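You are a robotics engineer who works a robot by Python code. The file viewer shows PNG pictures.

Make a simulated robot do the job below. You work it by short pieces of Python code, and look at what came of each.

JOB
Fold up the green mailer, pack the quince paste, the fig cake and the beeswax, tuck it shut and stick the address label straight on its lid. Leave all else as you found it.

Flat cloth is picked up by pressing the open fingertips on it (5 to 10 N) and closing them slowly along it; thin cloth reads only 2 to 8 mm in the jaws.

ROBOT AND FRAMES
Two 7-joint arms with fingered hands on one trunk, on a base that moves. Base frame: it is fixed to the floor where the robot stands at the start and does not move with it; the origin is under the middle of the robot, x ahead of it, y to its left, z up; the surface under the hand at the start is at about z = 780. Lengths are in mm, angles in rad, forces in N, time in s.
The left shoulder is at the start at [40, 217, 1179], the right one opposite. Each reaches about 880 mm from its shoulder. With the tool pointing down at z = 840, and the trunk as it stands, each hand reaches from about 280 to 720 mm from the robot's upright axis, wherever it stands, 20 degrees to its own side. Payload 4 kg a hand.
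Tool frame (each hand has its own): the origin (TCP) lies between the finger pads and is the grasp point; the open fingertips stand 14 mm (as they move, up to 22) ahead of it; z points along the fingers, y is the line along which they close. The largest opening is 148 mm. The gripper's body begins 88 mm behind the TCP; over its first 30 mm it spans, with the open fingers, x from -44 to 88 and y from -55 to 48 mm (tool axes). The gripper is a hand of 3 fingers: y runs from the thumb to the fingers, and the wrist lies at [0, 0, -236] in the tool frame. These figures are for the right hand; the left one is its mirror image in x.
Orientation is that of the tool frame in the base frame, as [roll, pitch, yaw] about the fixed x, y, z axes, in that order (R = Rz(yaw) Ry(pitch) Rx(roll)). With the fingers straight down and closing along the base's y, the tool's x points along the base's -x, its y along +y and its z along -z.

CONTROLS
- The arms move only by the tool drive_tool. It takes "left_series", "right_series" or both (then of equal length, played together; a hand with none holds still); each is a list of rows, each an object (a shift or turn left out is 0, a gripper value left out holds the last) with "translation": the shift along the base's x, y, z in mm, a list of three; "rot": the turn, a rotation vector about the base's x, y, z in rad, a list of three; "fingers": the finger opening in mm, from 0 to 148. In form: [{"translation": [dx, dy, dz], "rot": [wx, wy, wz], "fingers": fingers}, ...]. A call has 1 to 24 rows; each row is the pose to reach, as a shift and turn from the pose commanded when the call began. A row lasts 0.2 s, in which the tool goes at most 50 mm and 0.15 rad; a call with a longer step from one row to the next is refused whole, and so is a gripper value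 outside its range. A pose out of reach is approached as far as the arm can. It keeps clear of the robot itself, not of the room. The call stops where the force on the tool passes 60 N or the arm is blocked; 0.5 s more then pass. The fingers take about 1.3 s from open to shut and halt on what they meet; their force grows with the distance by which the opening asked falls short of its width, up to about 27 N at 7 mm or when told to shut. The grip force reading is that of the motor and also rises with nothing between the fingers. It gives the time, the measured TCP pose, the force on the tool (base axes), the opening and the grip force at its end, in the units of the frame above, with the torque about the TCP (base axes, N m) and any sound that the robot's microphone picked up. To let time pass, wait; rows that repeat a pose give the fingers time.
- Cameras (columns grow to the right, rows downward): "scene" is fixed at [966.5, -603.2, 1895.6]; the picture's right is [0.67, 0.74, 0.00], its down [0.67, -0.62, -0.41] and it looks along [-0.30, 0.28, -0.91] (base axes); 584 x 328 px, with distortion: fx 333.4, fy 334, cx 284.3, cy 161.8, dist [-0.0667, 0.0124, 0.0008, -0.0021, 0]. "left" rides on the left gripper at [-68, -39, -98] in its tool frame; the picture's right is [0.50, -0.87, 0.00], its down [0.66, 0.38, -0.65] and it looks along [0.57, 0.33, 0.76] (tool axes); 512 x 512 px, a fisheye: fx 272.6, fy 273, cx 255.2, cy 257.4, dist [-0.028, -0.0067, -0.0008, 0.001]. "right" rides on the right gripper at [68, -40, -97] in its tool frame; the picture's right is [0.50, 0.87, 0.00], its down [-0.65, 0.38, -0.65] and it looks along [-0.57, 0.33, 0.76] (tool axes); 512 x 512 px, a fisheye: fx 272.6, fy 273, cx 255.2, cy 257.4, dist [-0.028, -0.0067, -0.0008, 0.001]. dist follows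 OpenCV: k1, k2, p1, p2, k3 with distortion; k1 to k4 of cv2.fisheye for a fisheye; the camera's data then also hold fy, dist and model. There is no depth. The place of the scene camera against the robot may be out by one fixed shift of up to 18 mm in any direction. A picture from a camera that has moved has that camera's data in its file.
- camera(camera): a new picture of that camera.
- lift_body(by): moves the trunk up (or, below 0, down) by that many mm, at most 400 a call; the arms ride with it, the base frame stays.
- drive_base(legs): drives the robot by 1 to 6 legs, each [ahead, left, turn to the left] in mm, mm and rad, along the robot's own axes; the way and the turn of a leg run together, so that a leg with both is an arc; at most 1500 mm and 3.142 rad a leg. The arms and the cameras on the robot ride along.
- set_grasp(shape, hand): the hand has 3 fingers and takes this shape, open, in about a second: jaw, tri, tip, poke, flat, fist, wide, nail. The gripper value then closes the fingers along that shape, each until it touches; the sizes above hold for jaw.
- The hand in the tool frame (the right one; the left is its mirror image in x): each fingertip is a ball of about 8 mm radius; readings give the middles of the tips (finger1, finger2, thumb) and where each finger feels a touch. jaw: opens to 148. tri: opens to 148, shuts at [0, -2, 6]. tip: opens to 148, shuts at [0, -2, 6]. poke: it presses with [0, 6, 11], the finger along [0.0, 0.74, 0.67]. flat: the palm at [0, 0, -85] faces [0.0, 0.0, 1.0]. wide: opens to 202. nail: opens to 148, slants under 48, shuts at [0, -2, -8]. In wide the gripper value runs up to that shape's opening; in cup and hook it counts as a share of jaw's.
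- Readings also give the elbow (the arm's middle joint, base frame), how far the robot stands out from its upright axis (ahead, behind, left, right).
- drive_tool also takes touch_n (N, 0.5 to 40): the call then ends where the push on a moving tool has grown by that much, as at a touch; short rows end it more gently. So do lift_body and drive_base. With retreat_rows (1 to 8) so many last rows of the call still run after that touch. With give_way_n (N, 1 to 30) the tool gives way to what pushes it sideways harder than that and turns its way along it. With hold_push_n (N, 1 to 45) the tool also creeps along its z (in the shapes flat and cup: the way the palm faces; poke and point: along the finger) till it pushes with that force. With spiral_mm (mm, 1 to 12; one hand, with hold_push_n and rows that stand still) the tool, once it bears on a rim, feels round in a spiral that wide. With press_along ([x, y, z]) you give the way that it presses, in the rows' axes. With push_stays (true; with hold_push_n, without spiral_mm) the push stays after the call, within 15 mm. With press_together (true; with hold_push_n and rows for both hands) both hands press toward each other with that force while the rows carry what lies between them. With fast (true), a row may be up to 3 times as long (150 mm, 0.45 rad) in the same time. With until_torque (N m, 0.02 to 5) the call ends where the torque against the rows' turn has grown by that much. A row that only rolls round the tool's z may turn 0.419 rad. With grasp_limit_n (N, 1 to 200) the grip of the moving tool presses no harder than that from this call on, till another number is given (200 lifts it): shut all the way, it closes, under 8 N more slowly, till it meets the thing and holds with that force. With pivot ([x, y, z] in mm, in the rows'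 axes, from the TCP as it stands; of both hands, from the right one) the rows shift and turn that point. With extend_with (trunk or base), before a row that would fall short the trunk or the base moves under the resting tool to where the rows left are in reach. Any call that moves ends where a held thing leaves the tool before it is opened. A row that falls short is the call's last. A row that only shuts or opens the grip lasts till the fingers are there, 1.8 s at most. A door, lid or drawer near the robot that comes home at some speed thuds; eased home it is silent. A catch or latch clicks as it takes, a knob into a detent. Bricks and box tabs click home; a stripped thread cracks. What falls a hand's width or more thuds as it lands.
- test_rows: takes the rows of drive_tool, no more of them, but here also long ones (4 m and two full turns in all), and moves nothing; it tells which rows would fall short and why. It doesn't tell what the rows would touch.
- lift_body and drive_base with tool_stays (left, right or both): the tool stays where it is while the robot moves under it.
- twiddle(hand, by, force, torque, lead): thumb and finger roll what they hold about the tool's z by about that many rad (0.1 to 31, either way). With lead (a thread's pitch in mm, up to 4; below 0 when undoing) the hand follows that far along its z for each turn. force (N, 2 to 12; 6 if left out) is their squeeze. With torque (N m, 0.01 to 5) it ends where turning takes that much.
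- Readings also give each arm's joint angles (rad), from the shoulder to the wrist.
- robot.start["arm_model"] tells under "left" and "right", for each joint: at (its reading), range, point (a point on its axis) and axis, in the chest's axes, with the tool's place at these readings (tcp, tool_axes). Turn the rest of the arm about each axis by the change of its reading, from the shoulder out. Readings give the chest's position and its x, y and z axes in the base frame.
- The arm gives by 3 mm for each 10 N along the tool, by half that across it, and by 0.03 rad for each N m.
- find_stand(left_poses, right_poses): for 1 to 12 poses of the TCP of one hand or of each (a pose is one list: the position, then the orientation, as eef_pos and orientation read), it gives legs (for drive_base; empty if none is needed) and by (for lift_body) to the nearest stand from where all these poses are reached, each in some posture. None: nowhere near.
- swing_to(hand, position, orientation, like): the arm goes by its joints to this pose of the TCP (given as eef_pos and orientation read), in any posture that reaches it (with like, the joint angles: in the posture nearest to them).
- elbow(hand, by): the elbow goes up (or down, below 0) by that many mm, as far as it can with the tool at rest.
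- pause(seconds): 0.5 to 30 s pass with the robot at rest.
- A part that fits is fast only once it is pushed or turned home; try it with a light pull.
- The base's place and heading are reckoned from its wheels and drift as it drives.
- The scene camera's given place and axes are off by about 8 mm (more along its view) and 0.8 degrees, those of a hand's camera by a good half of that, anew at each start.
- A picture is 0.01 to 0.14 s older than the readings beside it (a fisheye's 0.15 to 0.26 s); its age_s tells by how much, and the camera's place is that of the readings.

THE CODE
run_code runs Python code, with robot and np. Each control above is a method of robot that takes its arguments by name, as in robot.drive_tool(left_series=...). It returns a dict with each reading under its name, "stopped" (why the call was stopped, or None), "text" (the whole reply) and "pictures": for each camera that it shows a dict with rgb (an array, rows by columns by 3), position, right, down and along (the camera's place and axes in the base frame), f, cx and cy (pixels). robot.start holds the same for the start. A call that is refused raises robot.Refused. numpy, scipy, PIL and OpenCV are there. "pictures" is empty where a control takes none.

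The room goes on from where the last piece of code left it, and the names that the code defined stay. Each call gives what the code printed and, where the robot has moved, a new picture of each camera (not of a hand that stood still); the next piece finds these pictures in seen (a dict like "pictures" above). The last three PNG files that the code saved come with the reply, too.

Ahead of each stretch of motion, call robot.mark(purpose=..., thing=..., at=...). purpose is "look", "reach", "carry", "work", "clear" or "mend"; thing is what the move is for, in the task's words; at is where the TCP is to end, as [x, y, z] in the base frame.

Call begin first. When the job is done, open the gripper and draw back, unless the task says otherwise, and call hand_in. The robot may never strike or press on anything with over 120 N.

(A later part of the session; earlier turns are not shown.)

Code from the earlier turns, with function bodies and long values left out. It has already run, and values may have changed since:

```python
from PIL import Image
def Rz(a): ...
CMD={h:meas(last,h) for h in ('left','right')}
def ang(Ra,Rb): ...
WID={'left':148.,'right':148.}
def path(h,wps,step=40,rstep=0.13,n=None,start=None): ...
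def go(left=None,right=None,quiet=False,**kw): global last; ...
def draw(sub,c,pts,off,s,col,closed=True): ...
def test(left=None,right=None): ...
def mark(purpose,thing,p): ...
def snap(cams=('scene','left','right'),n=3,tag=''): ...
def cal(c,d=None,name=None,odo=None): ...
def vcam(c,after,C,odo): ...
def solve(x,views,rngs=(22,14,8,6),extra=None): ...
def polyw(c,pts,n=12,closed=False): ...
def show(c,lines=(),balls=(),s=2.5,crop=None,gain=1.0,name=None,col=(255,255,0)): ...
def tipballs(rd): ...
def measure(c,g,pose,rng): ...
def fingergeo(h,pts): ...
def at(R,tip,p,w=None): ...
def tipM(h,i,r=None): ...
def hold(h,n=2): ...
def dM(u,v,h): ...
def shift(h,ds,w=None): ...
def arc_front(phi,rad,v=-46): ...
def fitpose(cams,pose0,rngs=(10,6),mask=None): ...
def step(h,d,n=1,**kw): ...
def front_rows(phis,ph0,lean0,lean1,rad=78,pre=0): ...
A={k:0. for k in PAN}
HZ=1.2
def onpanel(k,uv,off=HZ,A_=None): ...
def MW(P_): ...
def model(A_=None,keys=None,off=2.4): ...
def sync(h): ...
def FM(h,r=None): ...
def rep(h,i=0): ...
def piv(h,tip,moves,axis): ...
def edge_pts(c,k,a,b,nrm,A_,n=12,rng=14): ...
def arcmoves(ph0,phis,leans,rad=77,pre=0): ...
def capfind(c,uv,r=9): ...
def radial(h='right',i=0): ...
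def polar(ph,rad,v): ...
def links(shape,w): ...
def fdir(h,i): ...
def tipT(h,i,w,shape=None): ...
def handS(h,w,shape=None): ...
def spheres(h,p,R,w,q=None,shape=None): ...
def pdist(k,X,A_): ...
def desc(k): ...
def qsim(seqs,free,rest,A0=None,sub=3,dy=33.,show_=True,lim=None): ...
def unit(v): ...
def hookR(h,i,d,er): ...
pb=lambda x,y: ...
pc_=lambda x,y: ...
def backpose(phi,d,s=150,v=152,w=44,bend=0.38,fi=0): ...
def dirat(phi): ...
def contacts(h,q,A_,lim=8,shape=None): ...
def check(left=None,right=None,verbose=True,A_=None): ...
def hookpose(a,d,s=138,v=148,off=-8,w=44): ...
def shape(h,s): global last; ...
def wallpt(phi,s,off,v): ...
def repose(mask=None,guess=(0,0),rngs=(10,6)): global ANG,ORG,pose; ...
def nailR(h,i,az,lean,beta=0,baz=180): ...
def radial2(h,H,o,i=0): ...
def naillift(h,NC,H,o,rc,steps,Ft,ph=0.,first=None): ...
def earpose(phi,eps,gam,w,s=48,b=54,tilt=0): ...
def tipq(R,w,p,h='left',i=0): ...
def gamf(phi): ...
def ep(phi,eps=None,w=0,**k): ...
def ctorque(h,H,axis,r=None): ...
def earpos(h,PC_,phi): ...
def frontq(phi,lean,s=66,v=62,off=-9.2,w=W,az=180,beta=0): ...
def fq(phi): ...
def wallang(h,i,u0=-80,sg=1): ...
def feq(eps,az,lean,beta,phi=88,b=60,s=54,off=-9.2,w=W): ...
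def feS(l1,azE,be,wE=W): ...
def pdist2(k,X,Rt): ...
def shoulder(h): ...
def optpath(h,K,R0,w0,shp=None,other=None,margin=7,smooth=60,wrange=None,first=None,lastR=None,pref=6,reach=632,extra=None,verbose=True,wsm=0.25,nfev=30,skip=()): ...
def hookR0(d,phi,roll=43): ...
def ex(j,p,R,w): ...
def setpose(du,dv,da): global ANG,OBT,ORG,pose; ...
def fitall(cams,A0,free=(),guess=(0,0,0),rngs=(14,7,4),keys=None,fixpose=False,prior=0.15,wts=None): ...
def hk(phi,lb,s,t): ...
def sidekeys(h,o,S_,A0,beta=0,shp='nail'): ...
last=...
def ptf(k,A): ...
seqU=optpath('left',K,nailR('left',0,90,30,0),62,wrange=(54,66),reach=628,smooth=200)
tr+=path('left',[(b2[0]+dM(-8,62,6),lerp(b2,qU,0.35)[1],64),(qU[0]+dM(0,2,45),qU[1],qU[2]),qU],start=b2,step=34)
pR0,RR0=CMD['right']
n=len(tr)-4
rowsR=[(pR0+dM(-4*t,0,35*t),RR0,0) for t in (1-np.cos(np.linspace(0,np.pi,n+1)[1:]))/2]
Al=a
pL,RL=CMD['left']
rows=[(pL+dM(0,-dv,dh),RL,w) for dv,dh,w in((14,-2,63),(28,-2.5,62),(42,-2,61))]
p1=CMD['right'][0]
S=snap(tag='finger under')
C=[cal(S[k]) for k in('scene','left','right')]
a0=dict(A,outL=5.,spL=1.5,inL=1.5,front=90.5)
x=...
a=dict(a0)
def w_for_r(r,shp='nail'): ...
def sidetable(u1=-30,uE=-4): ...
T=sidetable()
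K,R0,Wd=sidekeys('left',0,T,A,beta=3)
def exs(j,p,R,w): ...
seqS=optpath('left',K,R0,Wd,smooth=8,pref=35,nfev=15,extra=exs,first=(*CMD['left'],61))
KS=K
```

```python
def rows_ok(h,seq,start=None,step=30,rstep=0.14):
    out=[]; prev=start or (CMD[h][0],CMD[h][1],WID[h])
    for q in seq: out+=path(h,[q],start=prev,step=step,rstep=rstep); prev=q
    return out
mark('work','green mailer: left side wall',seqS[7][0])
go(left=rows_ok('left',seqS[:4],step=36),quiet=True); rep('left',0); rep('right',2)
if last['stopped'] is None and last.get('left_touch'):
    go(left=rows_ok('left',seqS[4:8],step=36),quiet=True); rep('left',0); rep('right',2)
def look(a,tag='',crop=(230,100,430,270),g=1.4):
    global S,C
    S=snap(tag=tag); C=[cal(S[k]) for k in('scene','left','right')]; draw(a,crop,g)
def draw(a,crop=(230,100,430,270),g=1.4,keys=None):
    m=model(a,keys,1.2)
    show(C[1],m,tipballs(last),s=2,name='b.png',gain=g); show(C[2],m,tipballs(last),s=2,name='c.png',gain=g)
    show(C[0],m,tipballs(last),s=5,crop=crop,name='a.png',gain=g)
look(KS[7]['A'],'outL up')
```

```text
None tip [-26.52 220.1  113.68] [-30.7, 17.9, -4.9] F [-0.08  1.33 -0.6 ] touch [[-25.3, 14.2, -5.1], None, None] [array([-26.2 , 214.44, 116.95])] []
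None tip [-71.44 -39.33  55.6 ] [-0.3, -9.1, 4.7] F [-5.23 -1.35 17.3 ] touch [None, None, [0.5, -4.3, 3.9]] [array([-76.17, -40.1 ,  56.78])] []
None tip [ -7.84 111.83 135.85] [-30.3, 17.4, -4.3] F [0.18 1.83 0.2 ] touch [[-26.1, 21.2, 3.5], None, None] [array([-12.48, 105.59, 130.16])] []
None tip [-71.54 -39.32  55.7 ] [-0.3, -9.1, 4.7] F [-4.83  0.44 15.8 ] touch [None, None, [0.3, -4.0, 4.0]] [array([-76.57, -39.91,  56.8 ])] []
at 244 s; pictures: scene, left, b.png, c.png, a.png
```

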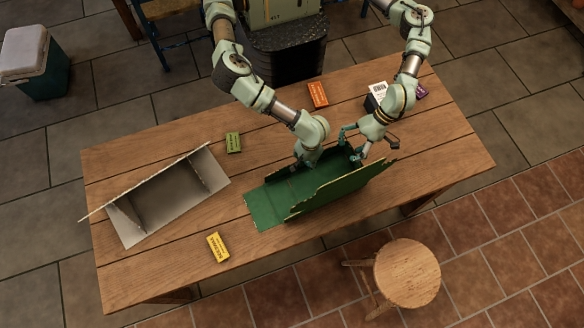

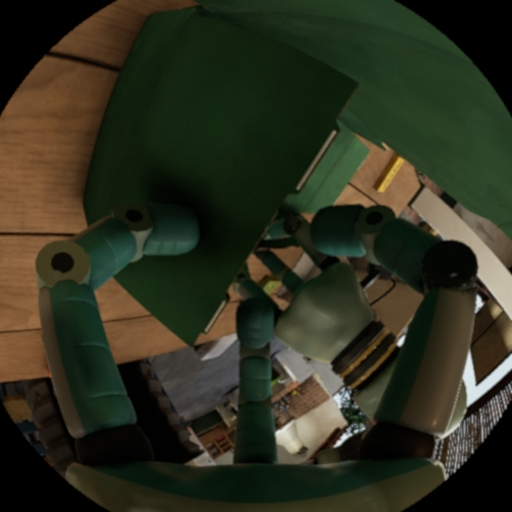

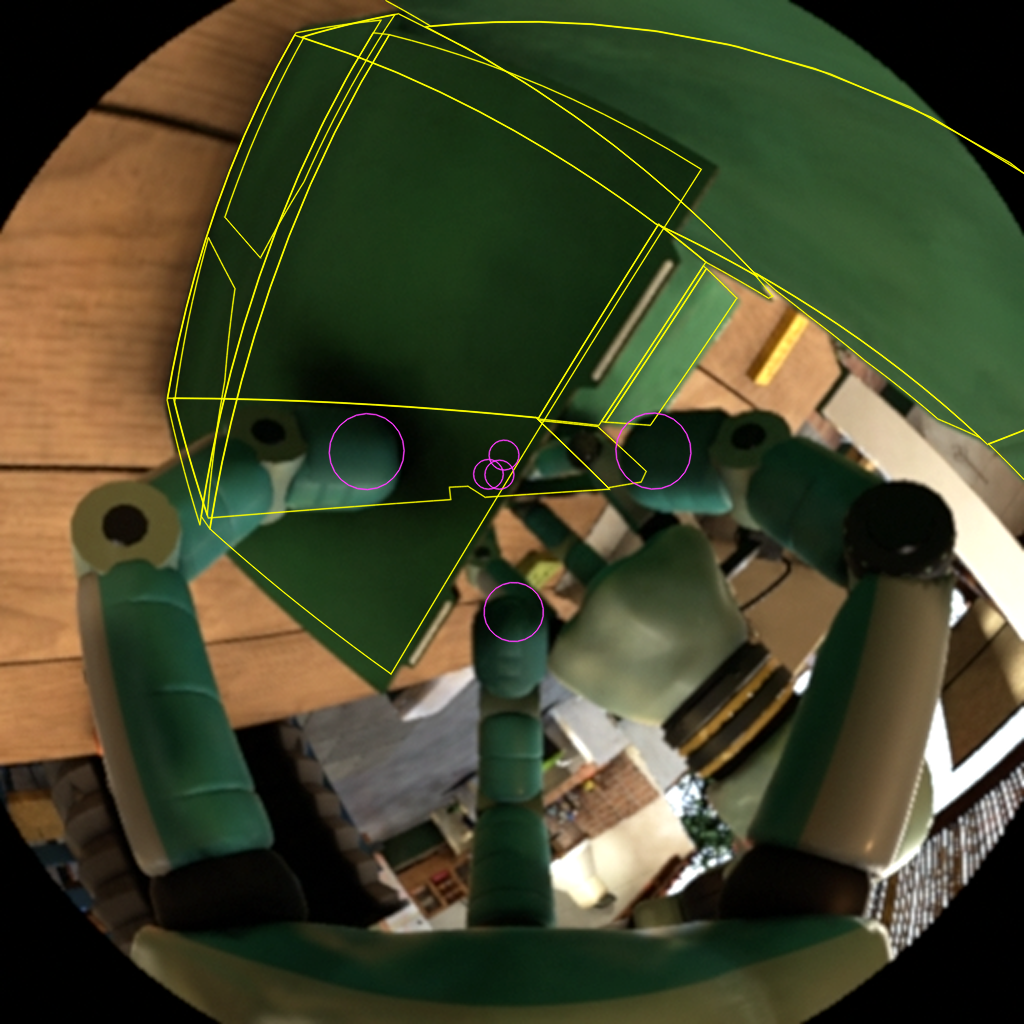

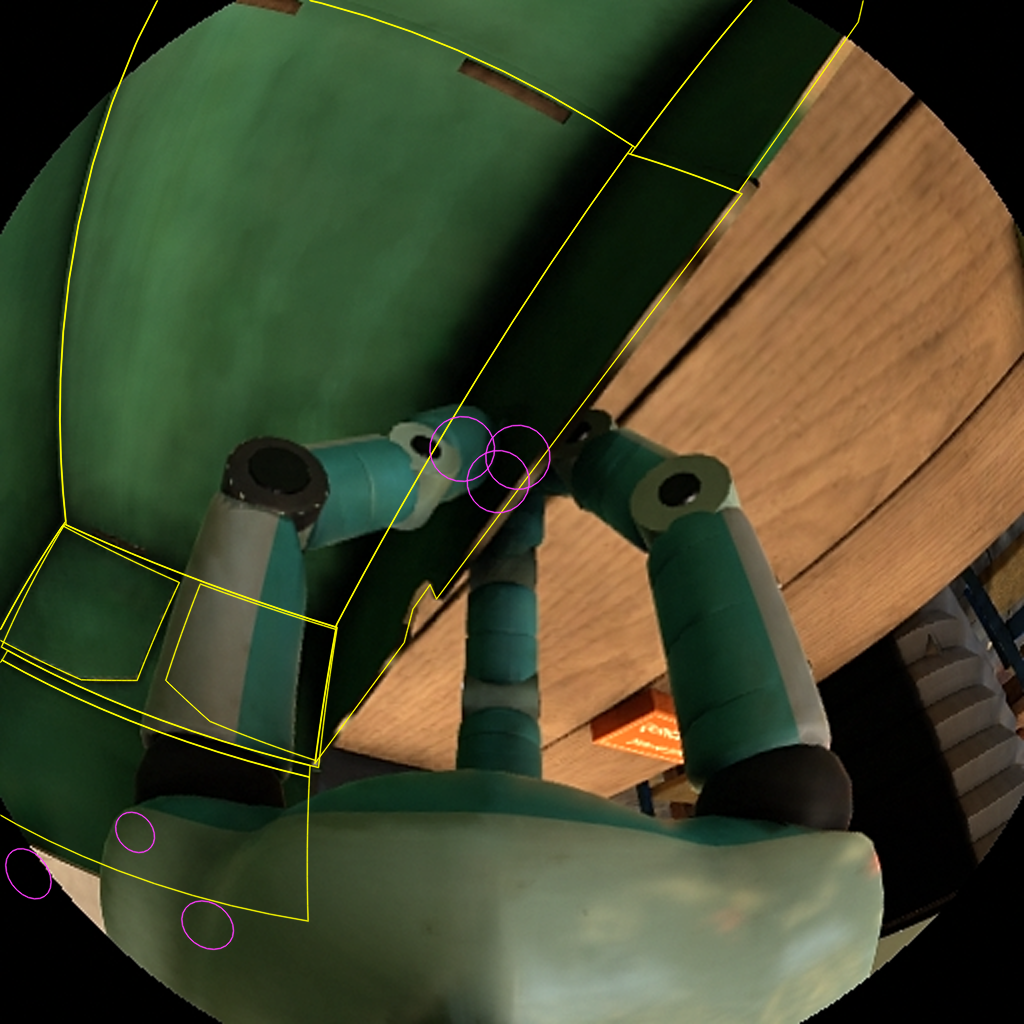

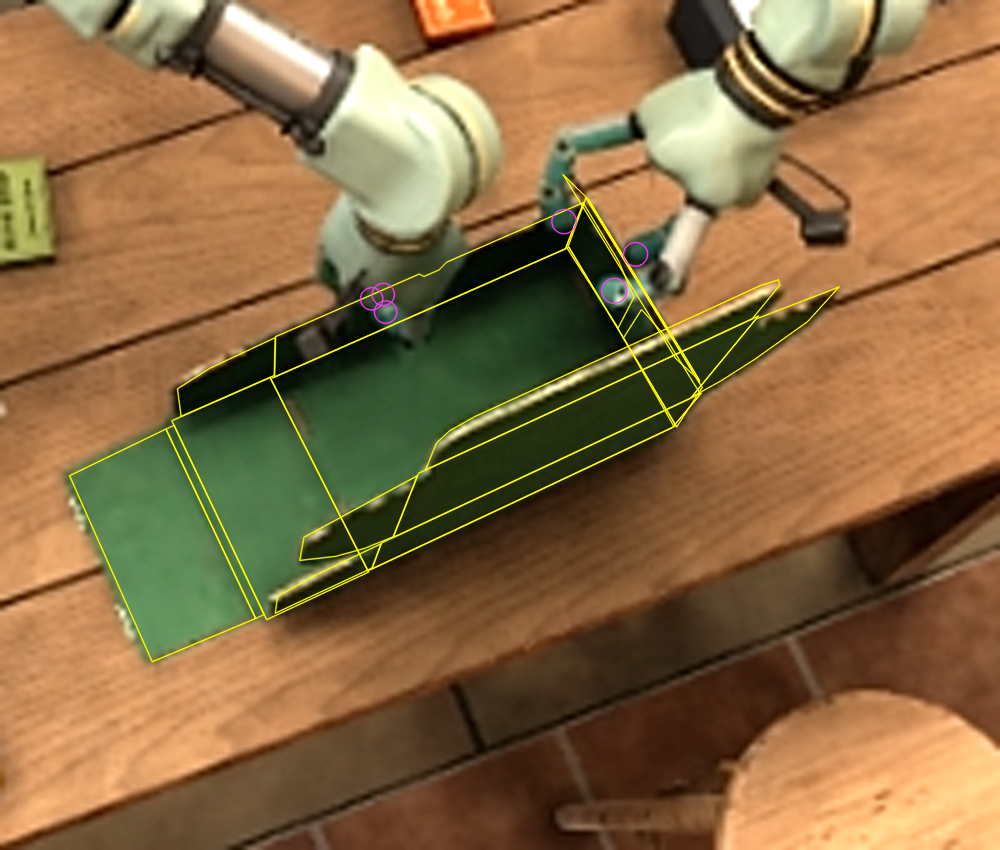

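```python
mark('work','green mailer: left inner panel',seqS[12][0])
go(left=rows_ok('left',seqS[8:12],step=22,rstep=0.1)+[seqS[11]],quiet=True); rep('left',0); print(last['left_fingertips']); rep('right',2)
look(KS[11]['A'],'inL 72'); test(left=rows_ok('left',seqS[12:]))
```

```text
None tip [ -4.07  93.36 102.54] [-20.2, 10.7, -5.4] F [ 0.7  -0.94  1.9 ] touch [[-13.2, 12.7, 2.5], None, None] [array([-8.18, 85.31, 96.75])] []
[[-20.2, 10.7, -5.4], [17.5, 10.9, -6.7], [-0.6, -18.1, -7.4]]
None tip [-70.43 -39.13  55.13] [-0.3, -9.1, 4.7] F [-1.56  1.73 16.9 ] touch [None, None, [0.0, -3.7, 5.1]] [array([-75.85, -39.4 ,  55.14])] []
every row is in reach
left fingertips at the last pose, as now bent (base frame): [[787.0, -78.0, 815.0], [762.0, -106.0, 814.0], [795.0, -112.0, 820.0]]
at 246 s; pictures: scene, left, b.png, c.png, a.png
```

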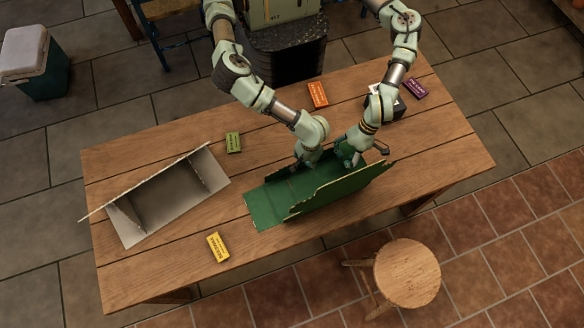

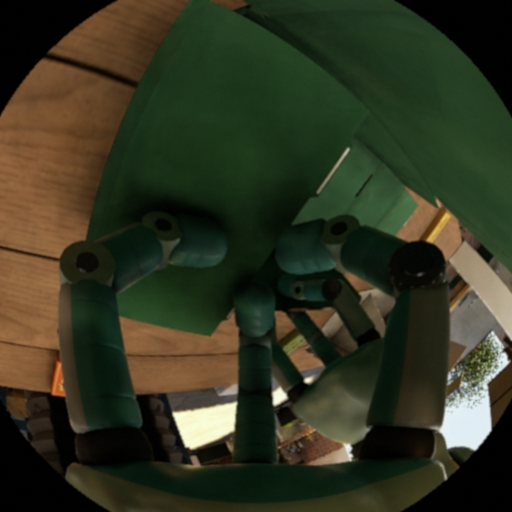

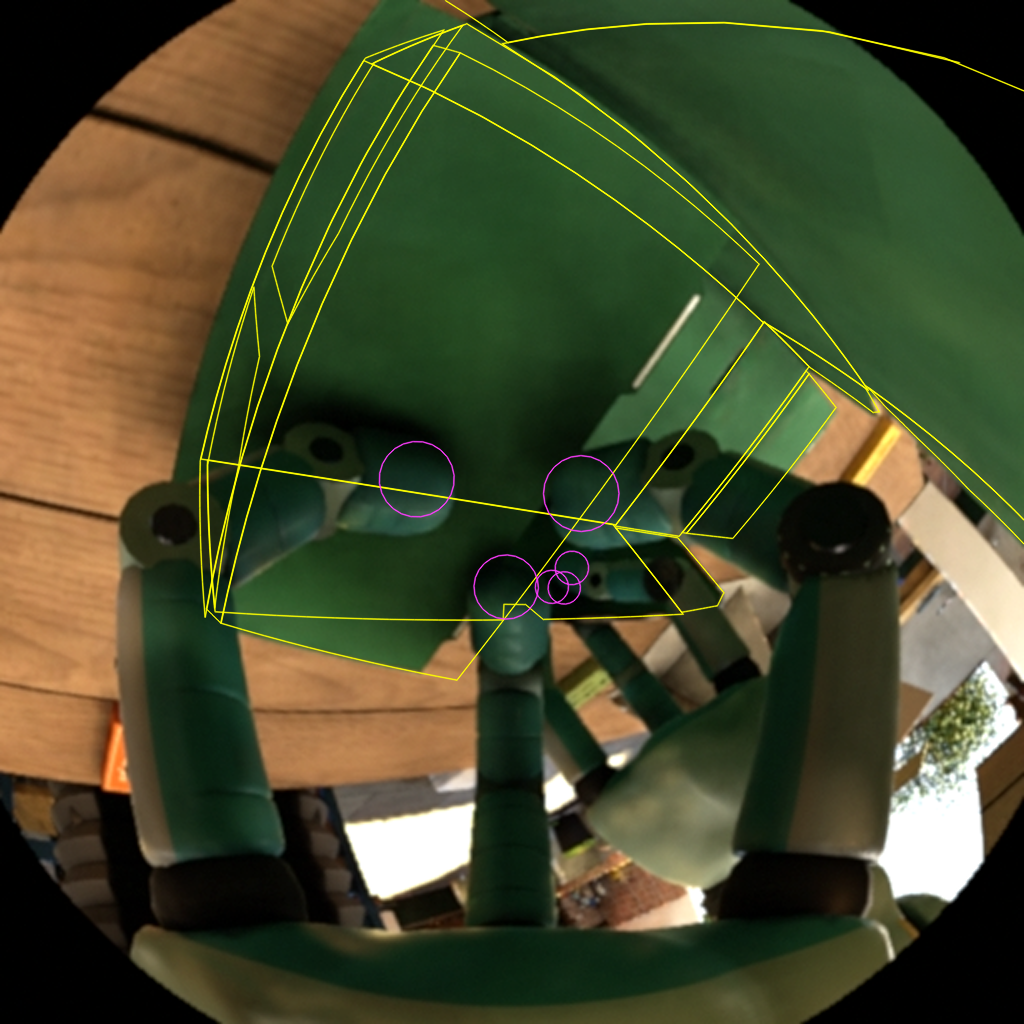

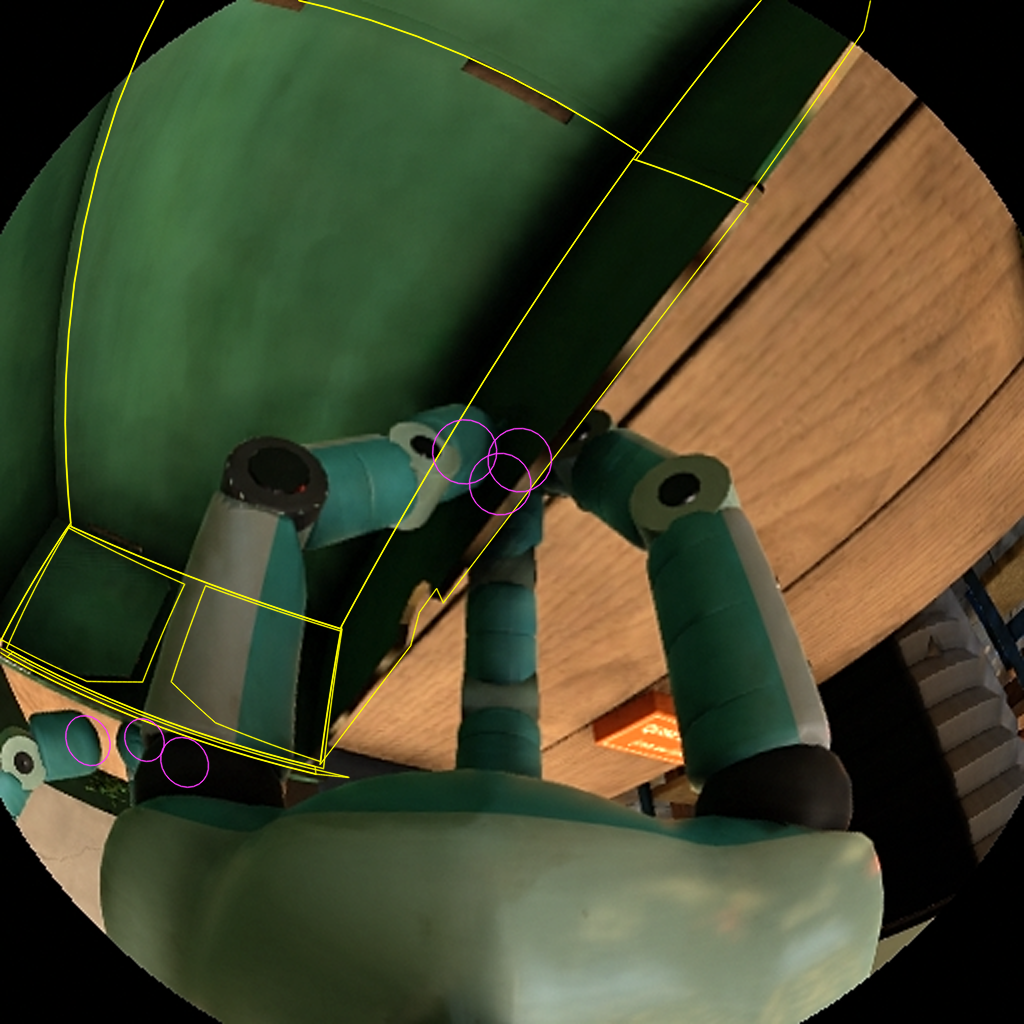

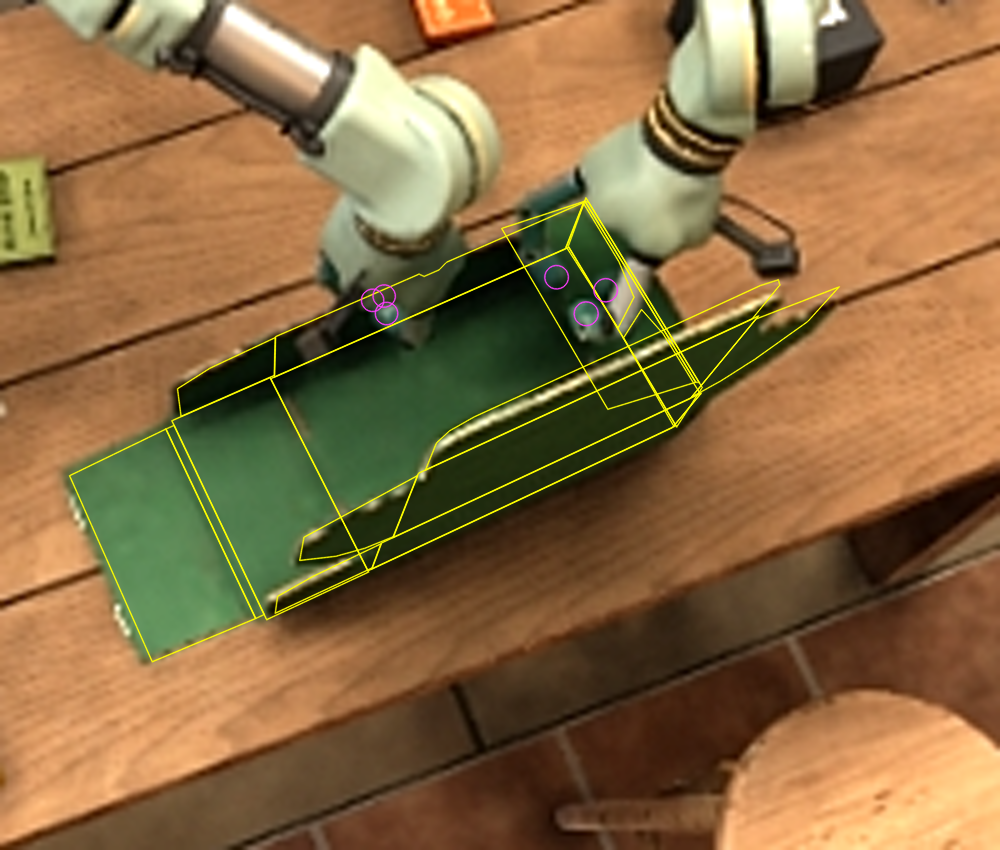

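```python
def sideA(al,ga,s='L',A0=None,f=0.55):
    a=dict(A0 or A); a.update({'out'+s:al,'sp'+s:min(ga*f,90),'in'+s:ga-min(ga*f,90)}); return a
def onin(X,a,k='inL'):
    Rt=ptf(k,a); q=(np.asarray(X)-Rt[1])@Rt[0]; return np.array([q[0],abs(q[1])-211.5,q[2]-HZ])
ims=[]
for al in(82,79):
    gs=np.arange(60,100,0.5); ga=gs[np.argmin([abs(onin(tipM('left',0),sideA(al,g_))[2]+9.2) for g_ in gs])]; a=sideA(al,ga)
    print(al,ga,[onin(tipM('left',i),a).round(1) for i in range(3)])
    ims.append(show(C[1],model(a,['outL','spL','inL'],0),s=2,crop=(60,0,440,380),gain=2))
ims.append(show(C[1],[],s=2,crop=(60,0,440,380),gain=2.2))
Image.fromarray(np.hstack(ims)).save('b.png')
```

```text
82 85.5 [array([-4.1, 42.5, -9.1]), array([-23.1,  74.7, -14.1]), array([ 10.6,  72.5, -19.1])]
79 89.0 [array([-4.1, 46.6, -9.2]), array([-23.1,  78.8, -14.5]), array([ 10.6,  76.6, -19.5])]
at 246 s; pictures: none, as the robot has not moved
```

View /b.png

```text
The path /b.png does not exist. Please provide a valid path.
```

```python
Image.fromarray(np.vstack([np.hstack(ims[:2]),np.hstack([ims[2],ims[2]*0])])).save('d.png')
```

```text
at 246 s; pictures: d.png
```

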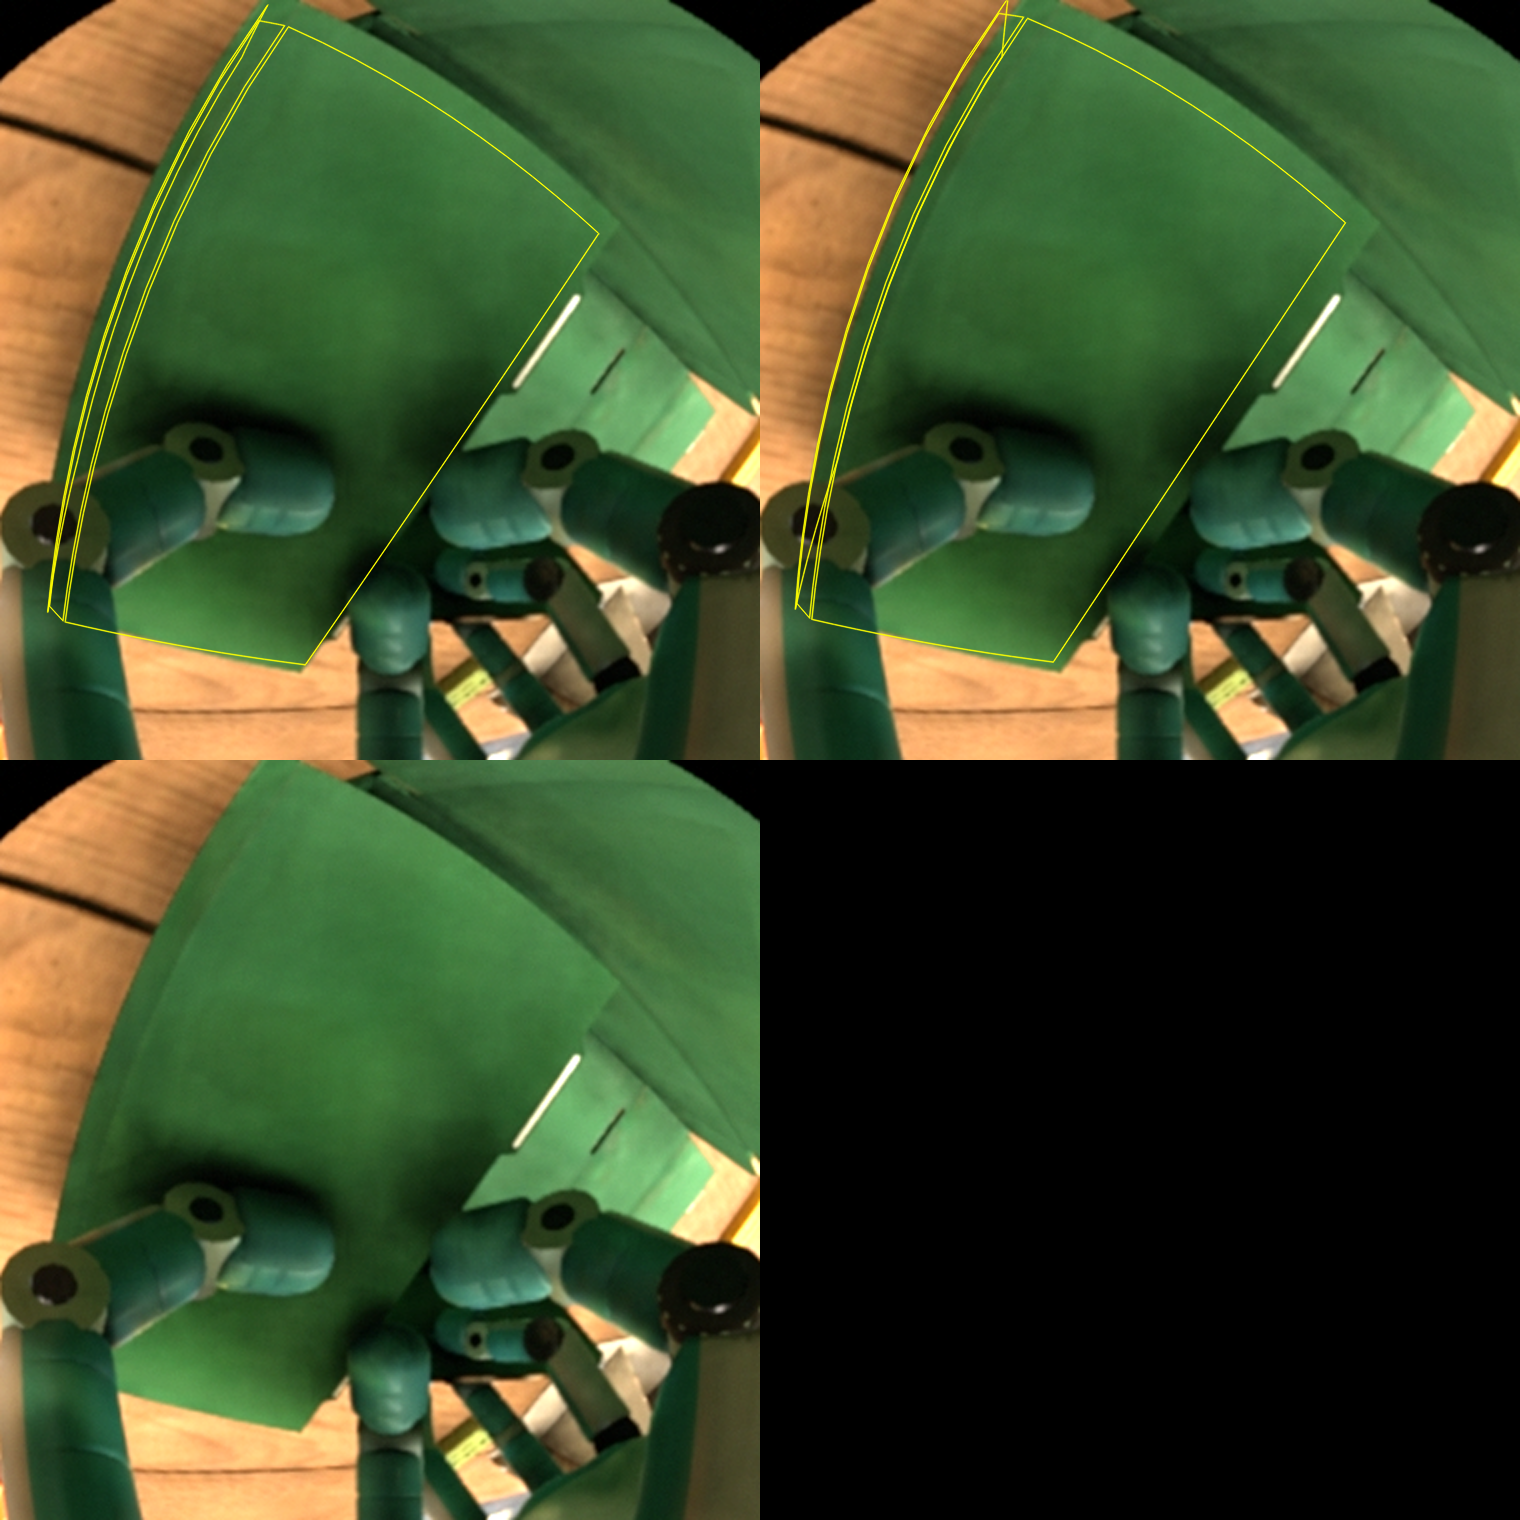

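```python
T2=[(84,82,'o',43,12,20,-2),(87,80,'o',43,5,15,-1),(89,80,'i',59,6,9,0),(90,83,'i',59,18,4,0),(90,86,'i',59,32,1,0),(90,89,'i',59,46,-1,0),(90,91,'i',59,60,-2,0),(90,93,'i',59,74,-3,0),(90,95,'i',59,88,-4,0),(90,97,'i',59,100,-4,0)]
def sideposes(h,o,T_,beta,A0=None,shp='nail',yaw=0):
    K,R0,Wd=sidekeys(h,o,T_,A0 or A,beta=beta,shp=shp)
    return [at(R,k['tp'] if 'tp' in k else tipT(h,o,w,shp),MW(k['p']),w) for k,R,w in zip(K,R0,Wd)],[k['A'] for k in K]
sq,AA=sideposes('left',0,T2,4.5)
print([np.linalg.norm(a[0]-b[0]).round(1) for a,b in zip([CMD['left']]+sq,sq)],[ang(a[1],b[1]).round(2) for a,b in zip([CMD['left']]+sq,sq)]); check(left=sq,A_=AA)
go(left=rows_ok('left',sq[:2])+[sq[1]]+sq[2:3],quiet=True); rep('left',0); print([onin(tipM('left',i),AA[2]).round(1) for i in range(3)])
look(AA[2],'handover 1')
```

```text
[np.float64(7.6), np.float64(3.1), np.float64(4.7), np.float64(4.1), np.float64(4.3), np.float64(3.6), np.float64(5.3), np.float64(4.5), np.float64(3.1), np.float64(3.4)] [np.float64(0.1), np.float64(0.09), np.float64(0.1), np.float64(0.09), np.float64(0.05), np.float64(0.03), np.float64(0.02), np.float64(0.02), np.float64(0.02), np.float64(0.0)]
10 rows {'l -ik': (-0.2, 0), 'l table': (74, 9, 'f1.2'), 'l inL': (-4, 8, 'f1.2'), 'l duL': (2, 0, 'cam'), 'hands': (13, 8, 'body-236', 'body-236'), 'l lid': (3, 3, 'cam'), 'l spL': (2, 6, 'f0.2'), 'l outL': (6, 7, 'f0.2')}
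  left [ 1.7  -0.1  -2.17  0.65 -1.56  1.58 -0.24] elbow [-241.  235.  378.]
None tip [  0.36  82.1  105.35] [-9.2, 4.8, -8.1] F [0.46 0.55 0.9 ] touch [None, [10.5, 6.2, 0.9], None] [array([-10.17,  64.5 ,  98.26])] []
[array([  0.4,  44. , -12.2]), array([-10.2,  60.4,  -9.7]), array([  8.8,  60. , -12.9])]
at 248 s; pictures: scene, left, b.png, c.png, a.png
```

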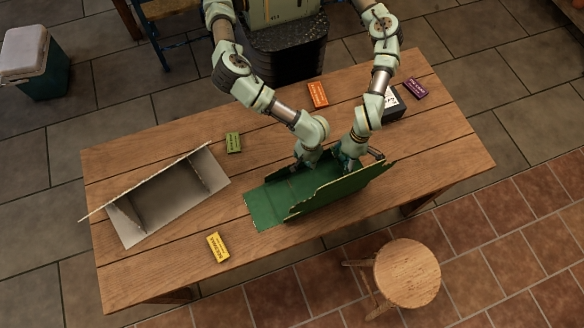

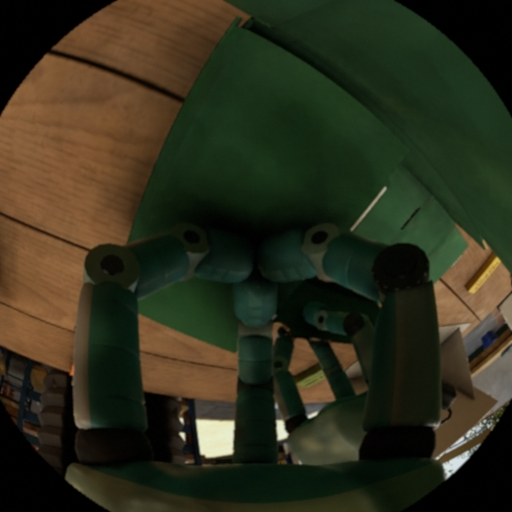

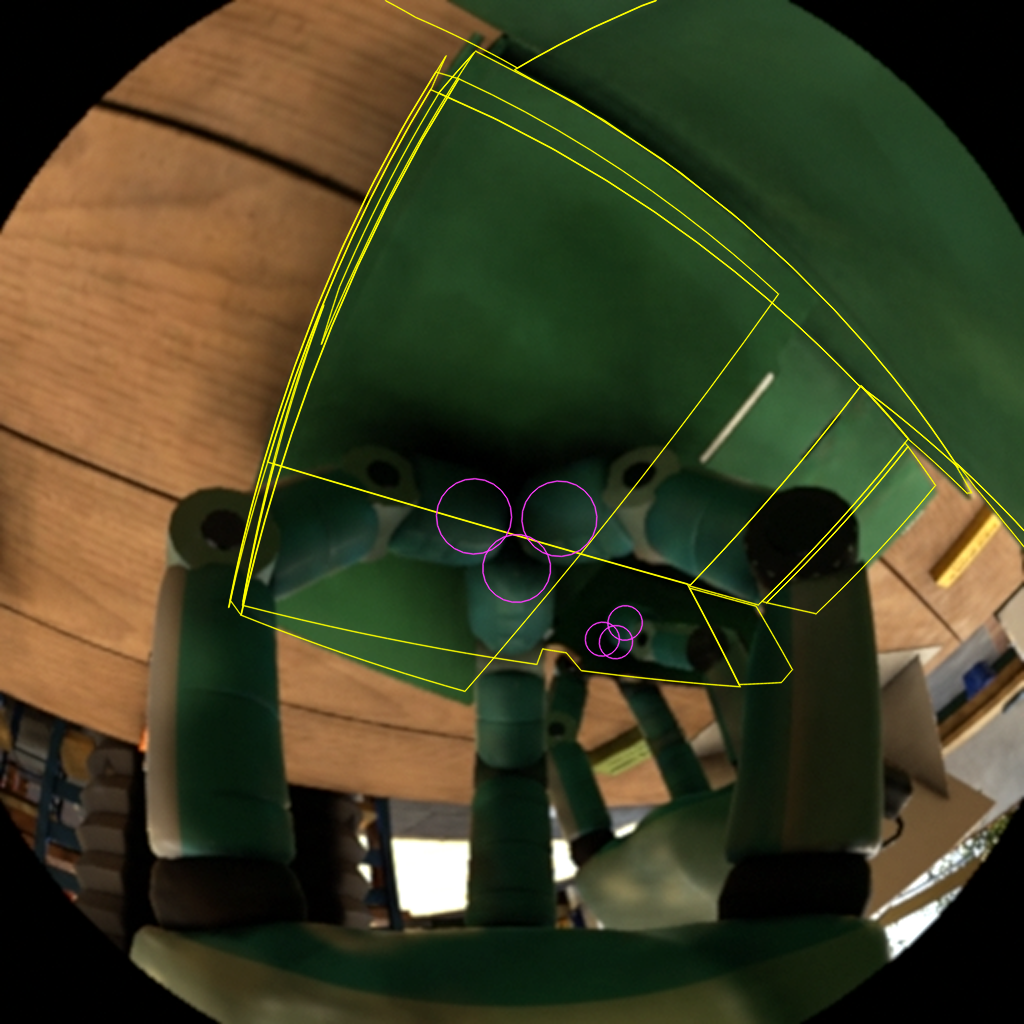

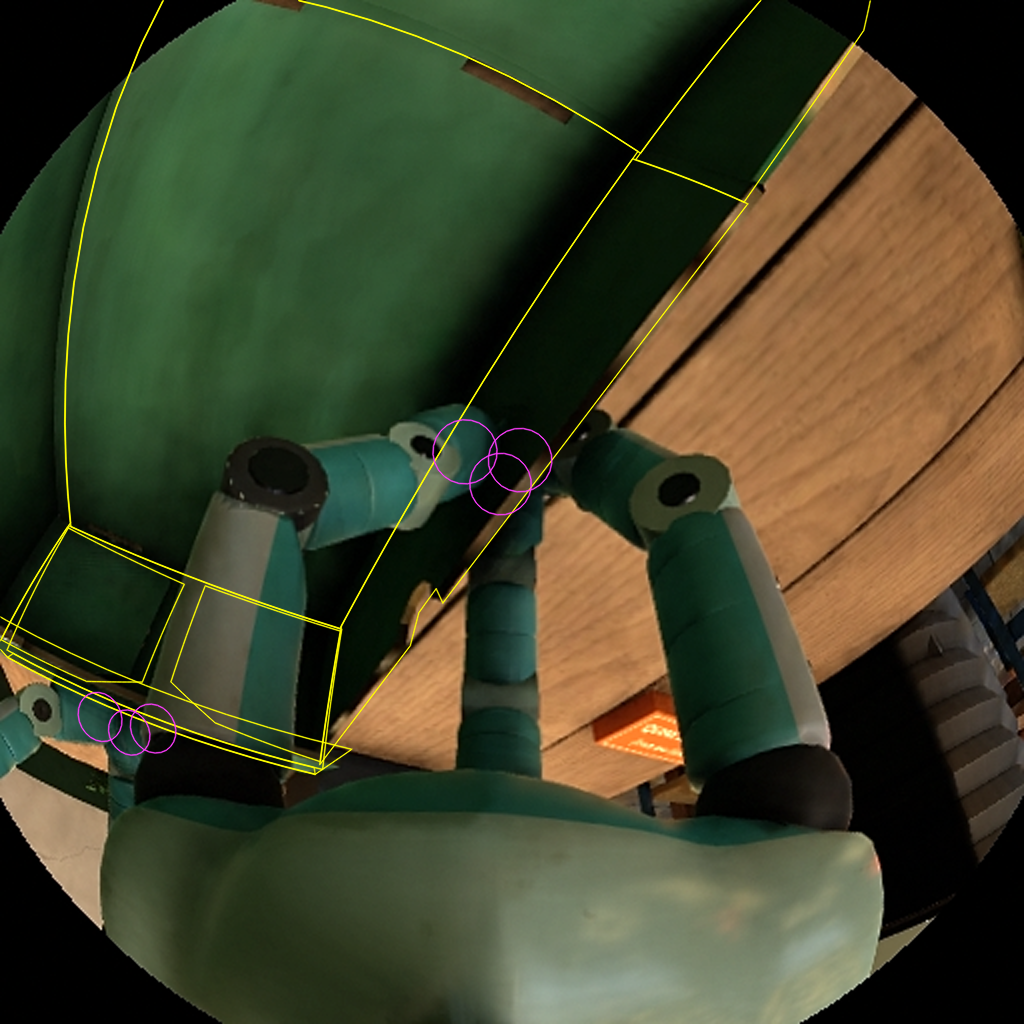

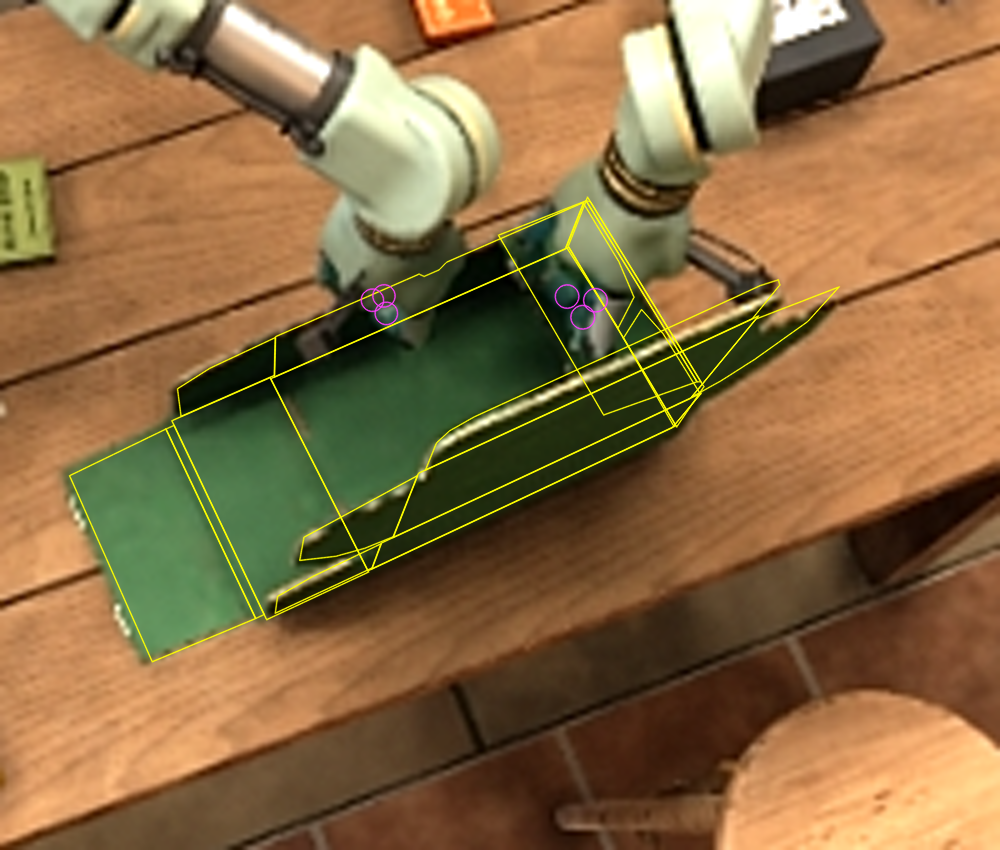

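```python
setpose(1.5,-2.5,0)
def sideposes(h,o,T_,beta,A0=None,shp='nail',yaw=0):
    K,R0,Wd=sidekeys(h,o,T_,A0 or A,beta=beta,shp=shp); R0=[Rz(np.radians(yaw))@R for R in R0]
    return [at(R,k['tp'] if 'tp' in k else tipT(h,o,w,shp),MW(k['p']),w) for k,R,w in zip(K,R0,Wd)],[k['A'] for k in K]
T3=[(90,81,'i',57,18,5,-2),(90,82,'i',57,32,3,-2),(90,83,'i',57,46,2,-2),(90,83,'i',57,60,2,-2),(90,83,'i',57,74,2,-2),(90,84,'i',57,88,2,-2),(90,86,'i',57,100,2,-2),(90,88,'i',57,100,2,-2)]
sq,AA=sideposes('left',0,T3,5.5,yaw=4); check(left=sq,A_=AA); print(np.linalg.norm(sq[0][0]-CMD['left'][0]))
go(left=sq,quiet=True); rep('left',0); print([onin(tipM('left',i),AA[-1]).round(1) for i in range(3)]); rep('right',2)
look(AA[-1],'handover 2',g=1.7)
```

```text
8 rows {'l -ik': (-0.1, 0), 'l table': (83, 7, 'f1.2'), 'l spL': (5, 3, 'f0.2'), 'l inL': (-5, 5, 'f1.2'), 'l duL': (10, 0, 'cam'), 'hands': (25, 1, 'body-236', 'body-236'), 'l outL': (11, 3, 'f0.2')}
  left [ 1.74  0.01 -2.1   0.84 -1.55  1.45 -0.06] elbow [-236.  277.  392.]
2.7398359221240574
None tip [ -8.78 149.83  94.27] [-50.2, 27.9, 6.2] F [-0.21 -0.69  1.8 ] touch [None, [62.4, 42.1, 14.5], None] [array([-69.91,  54.51,  83.08])] []
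[array([ -8.8, -28.3, -10.7]), array([-64.5,  69. ,  -5.9]), array([ 46.1,  54.7, -15.4])]
None tip [-72.12 -36.67  55.14] [-0.3, -9.1, 4.7] F [ 0.37  1.57 15.2 ] touch [None, None, [0.4, -4.0, 4.3]] [array([-77.18, -37.35,  55.91])] []
at 250 s; pictures: scene, left, b.png, c.png, a.png
```

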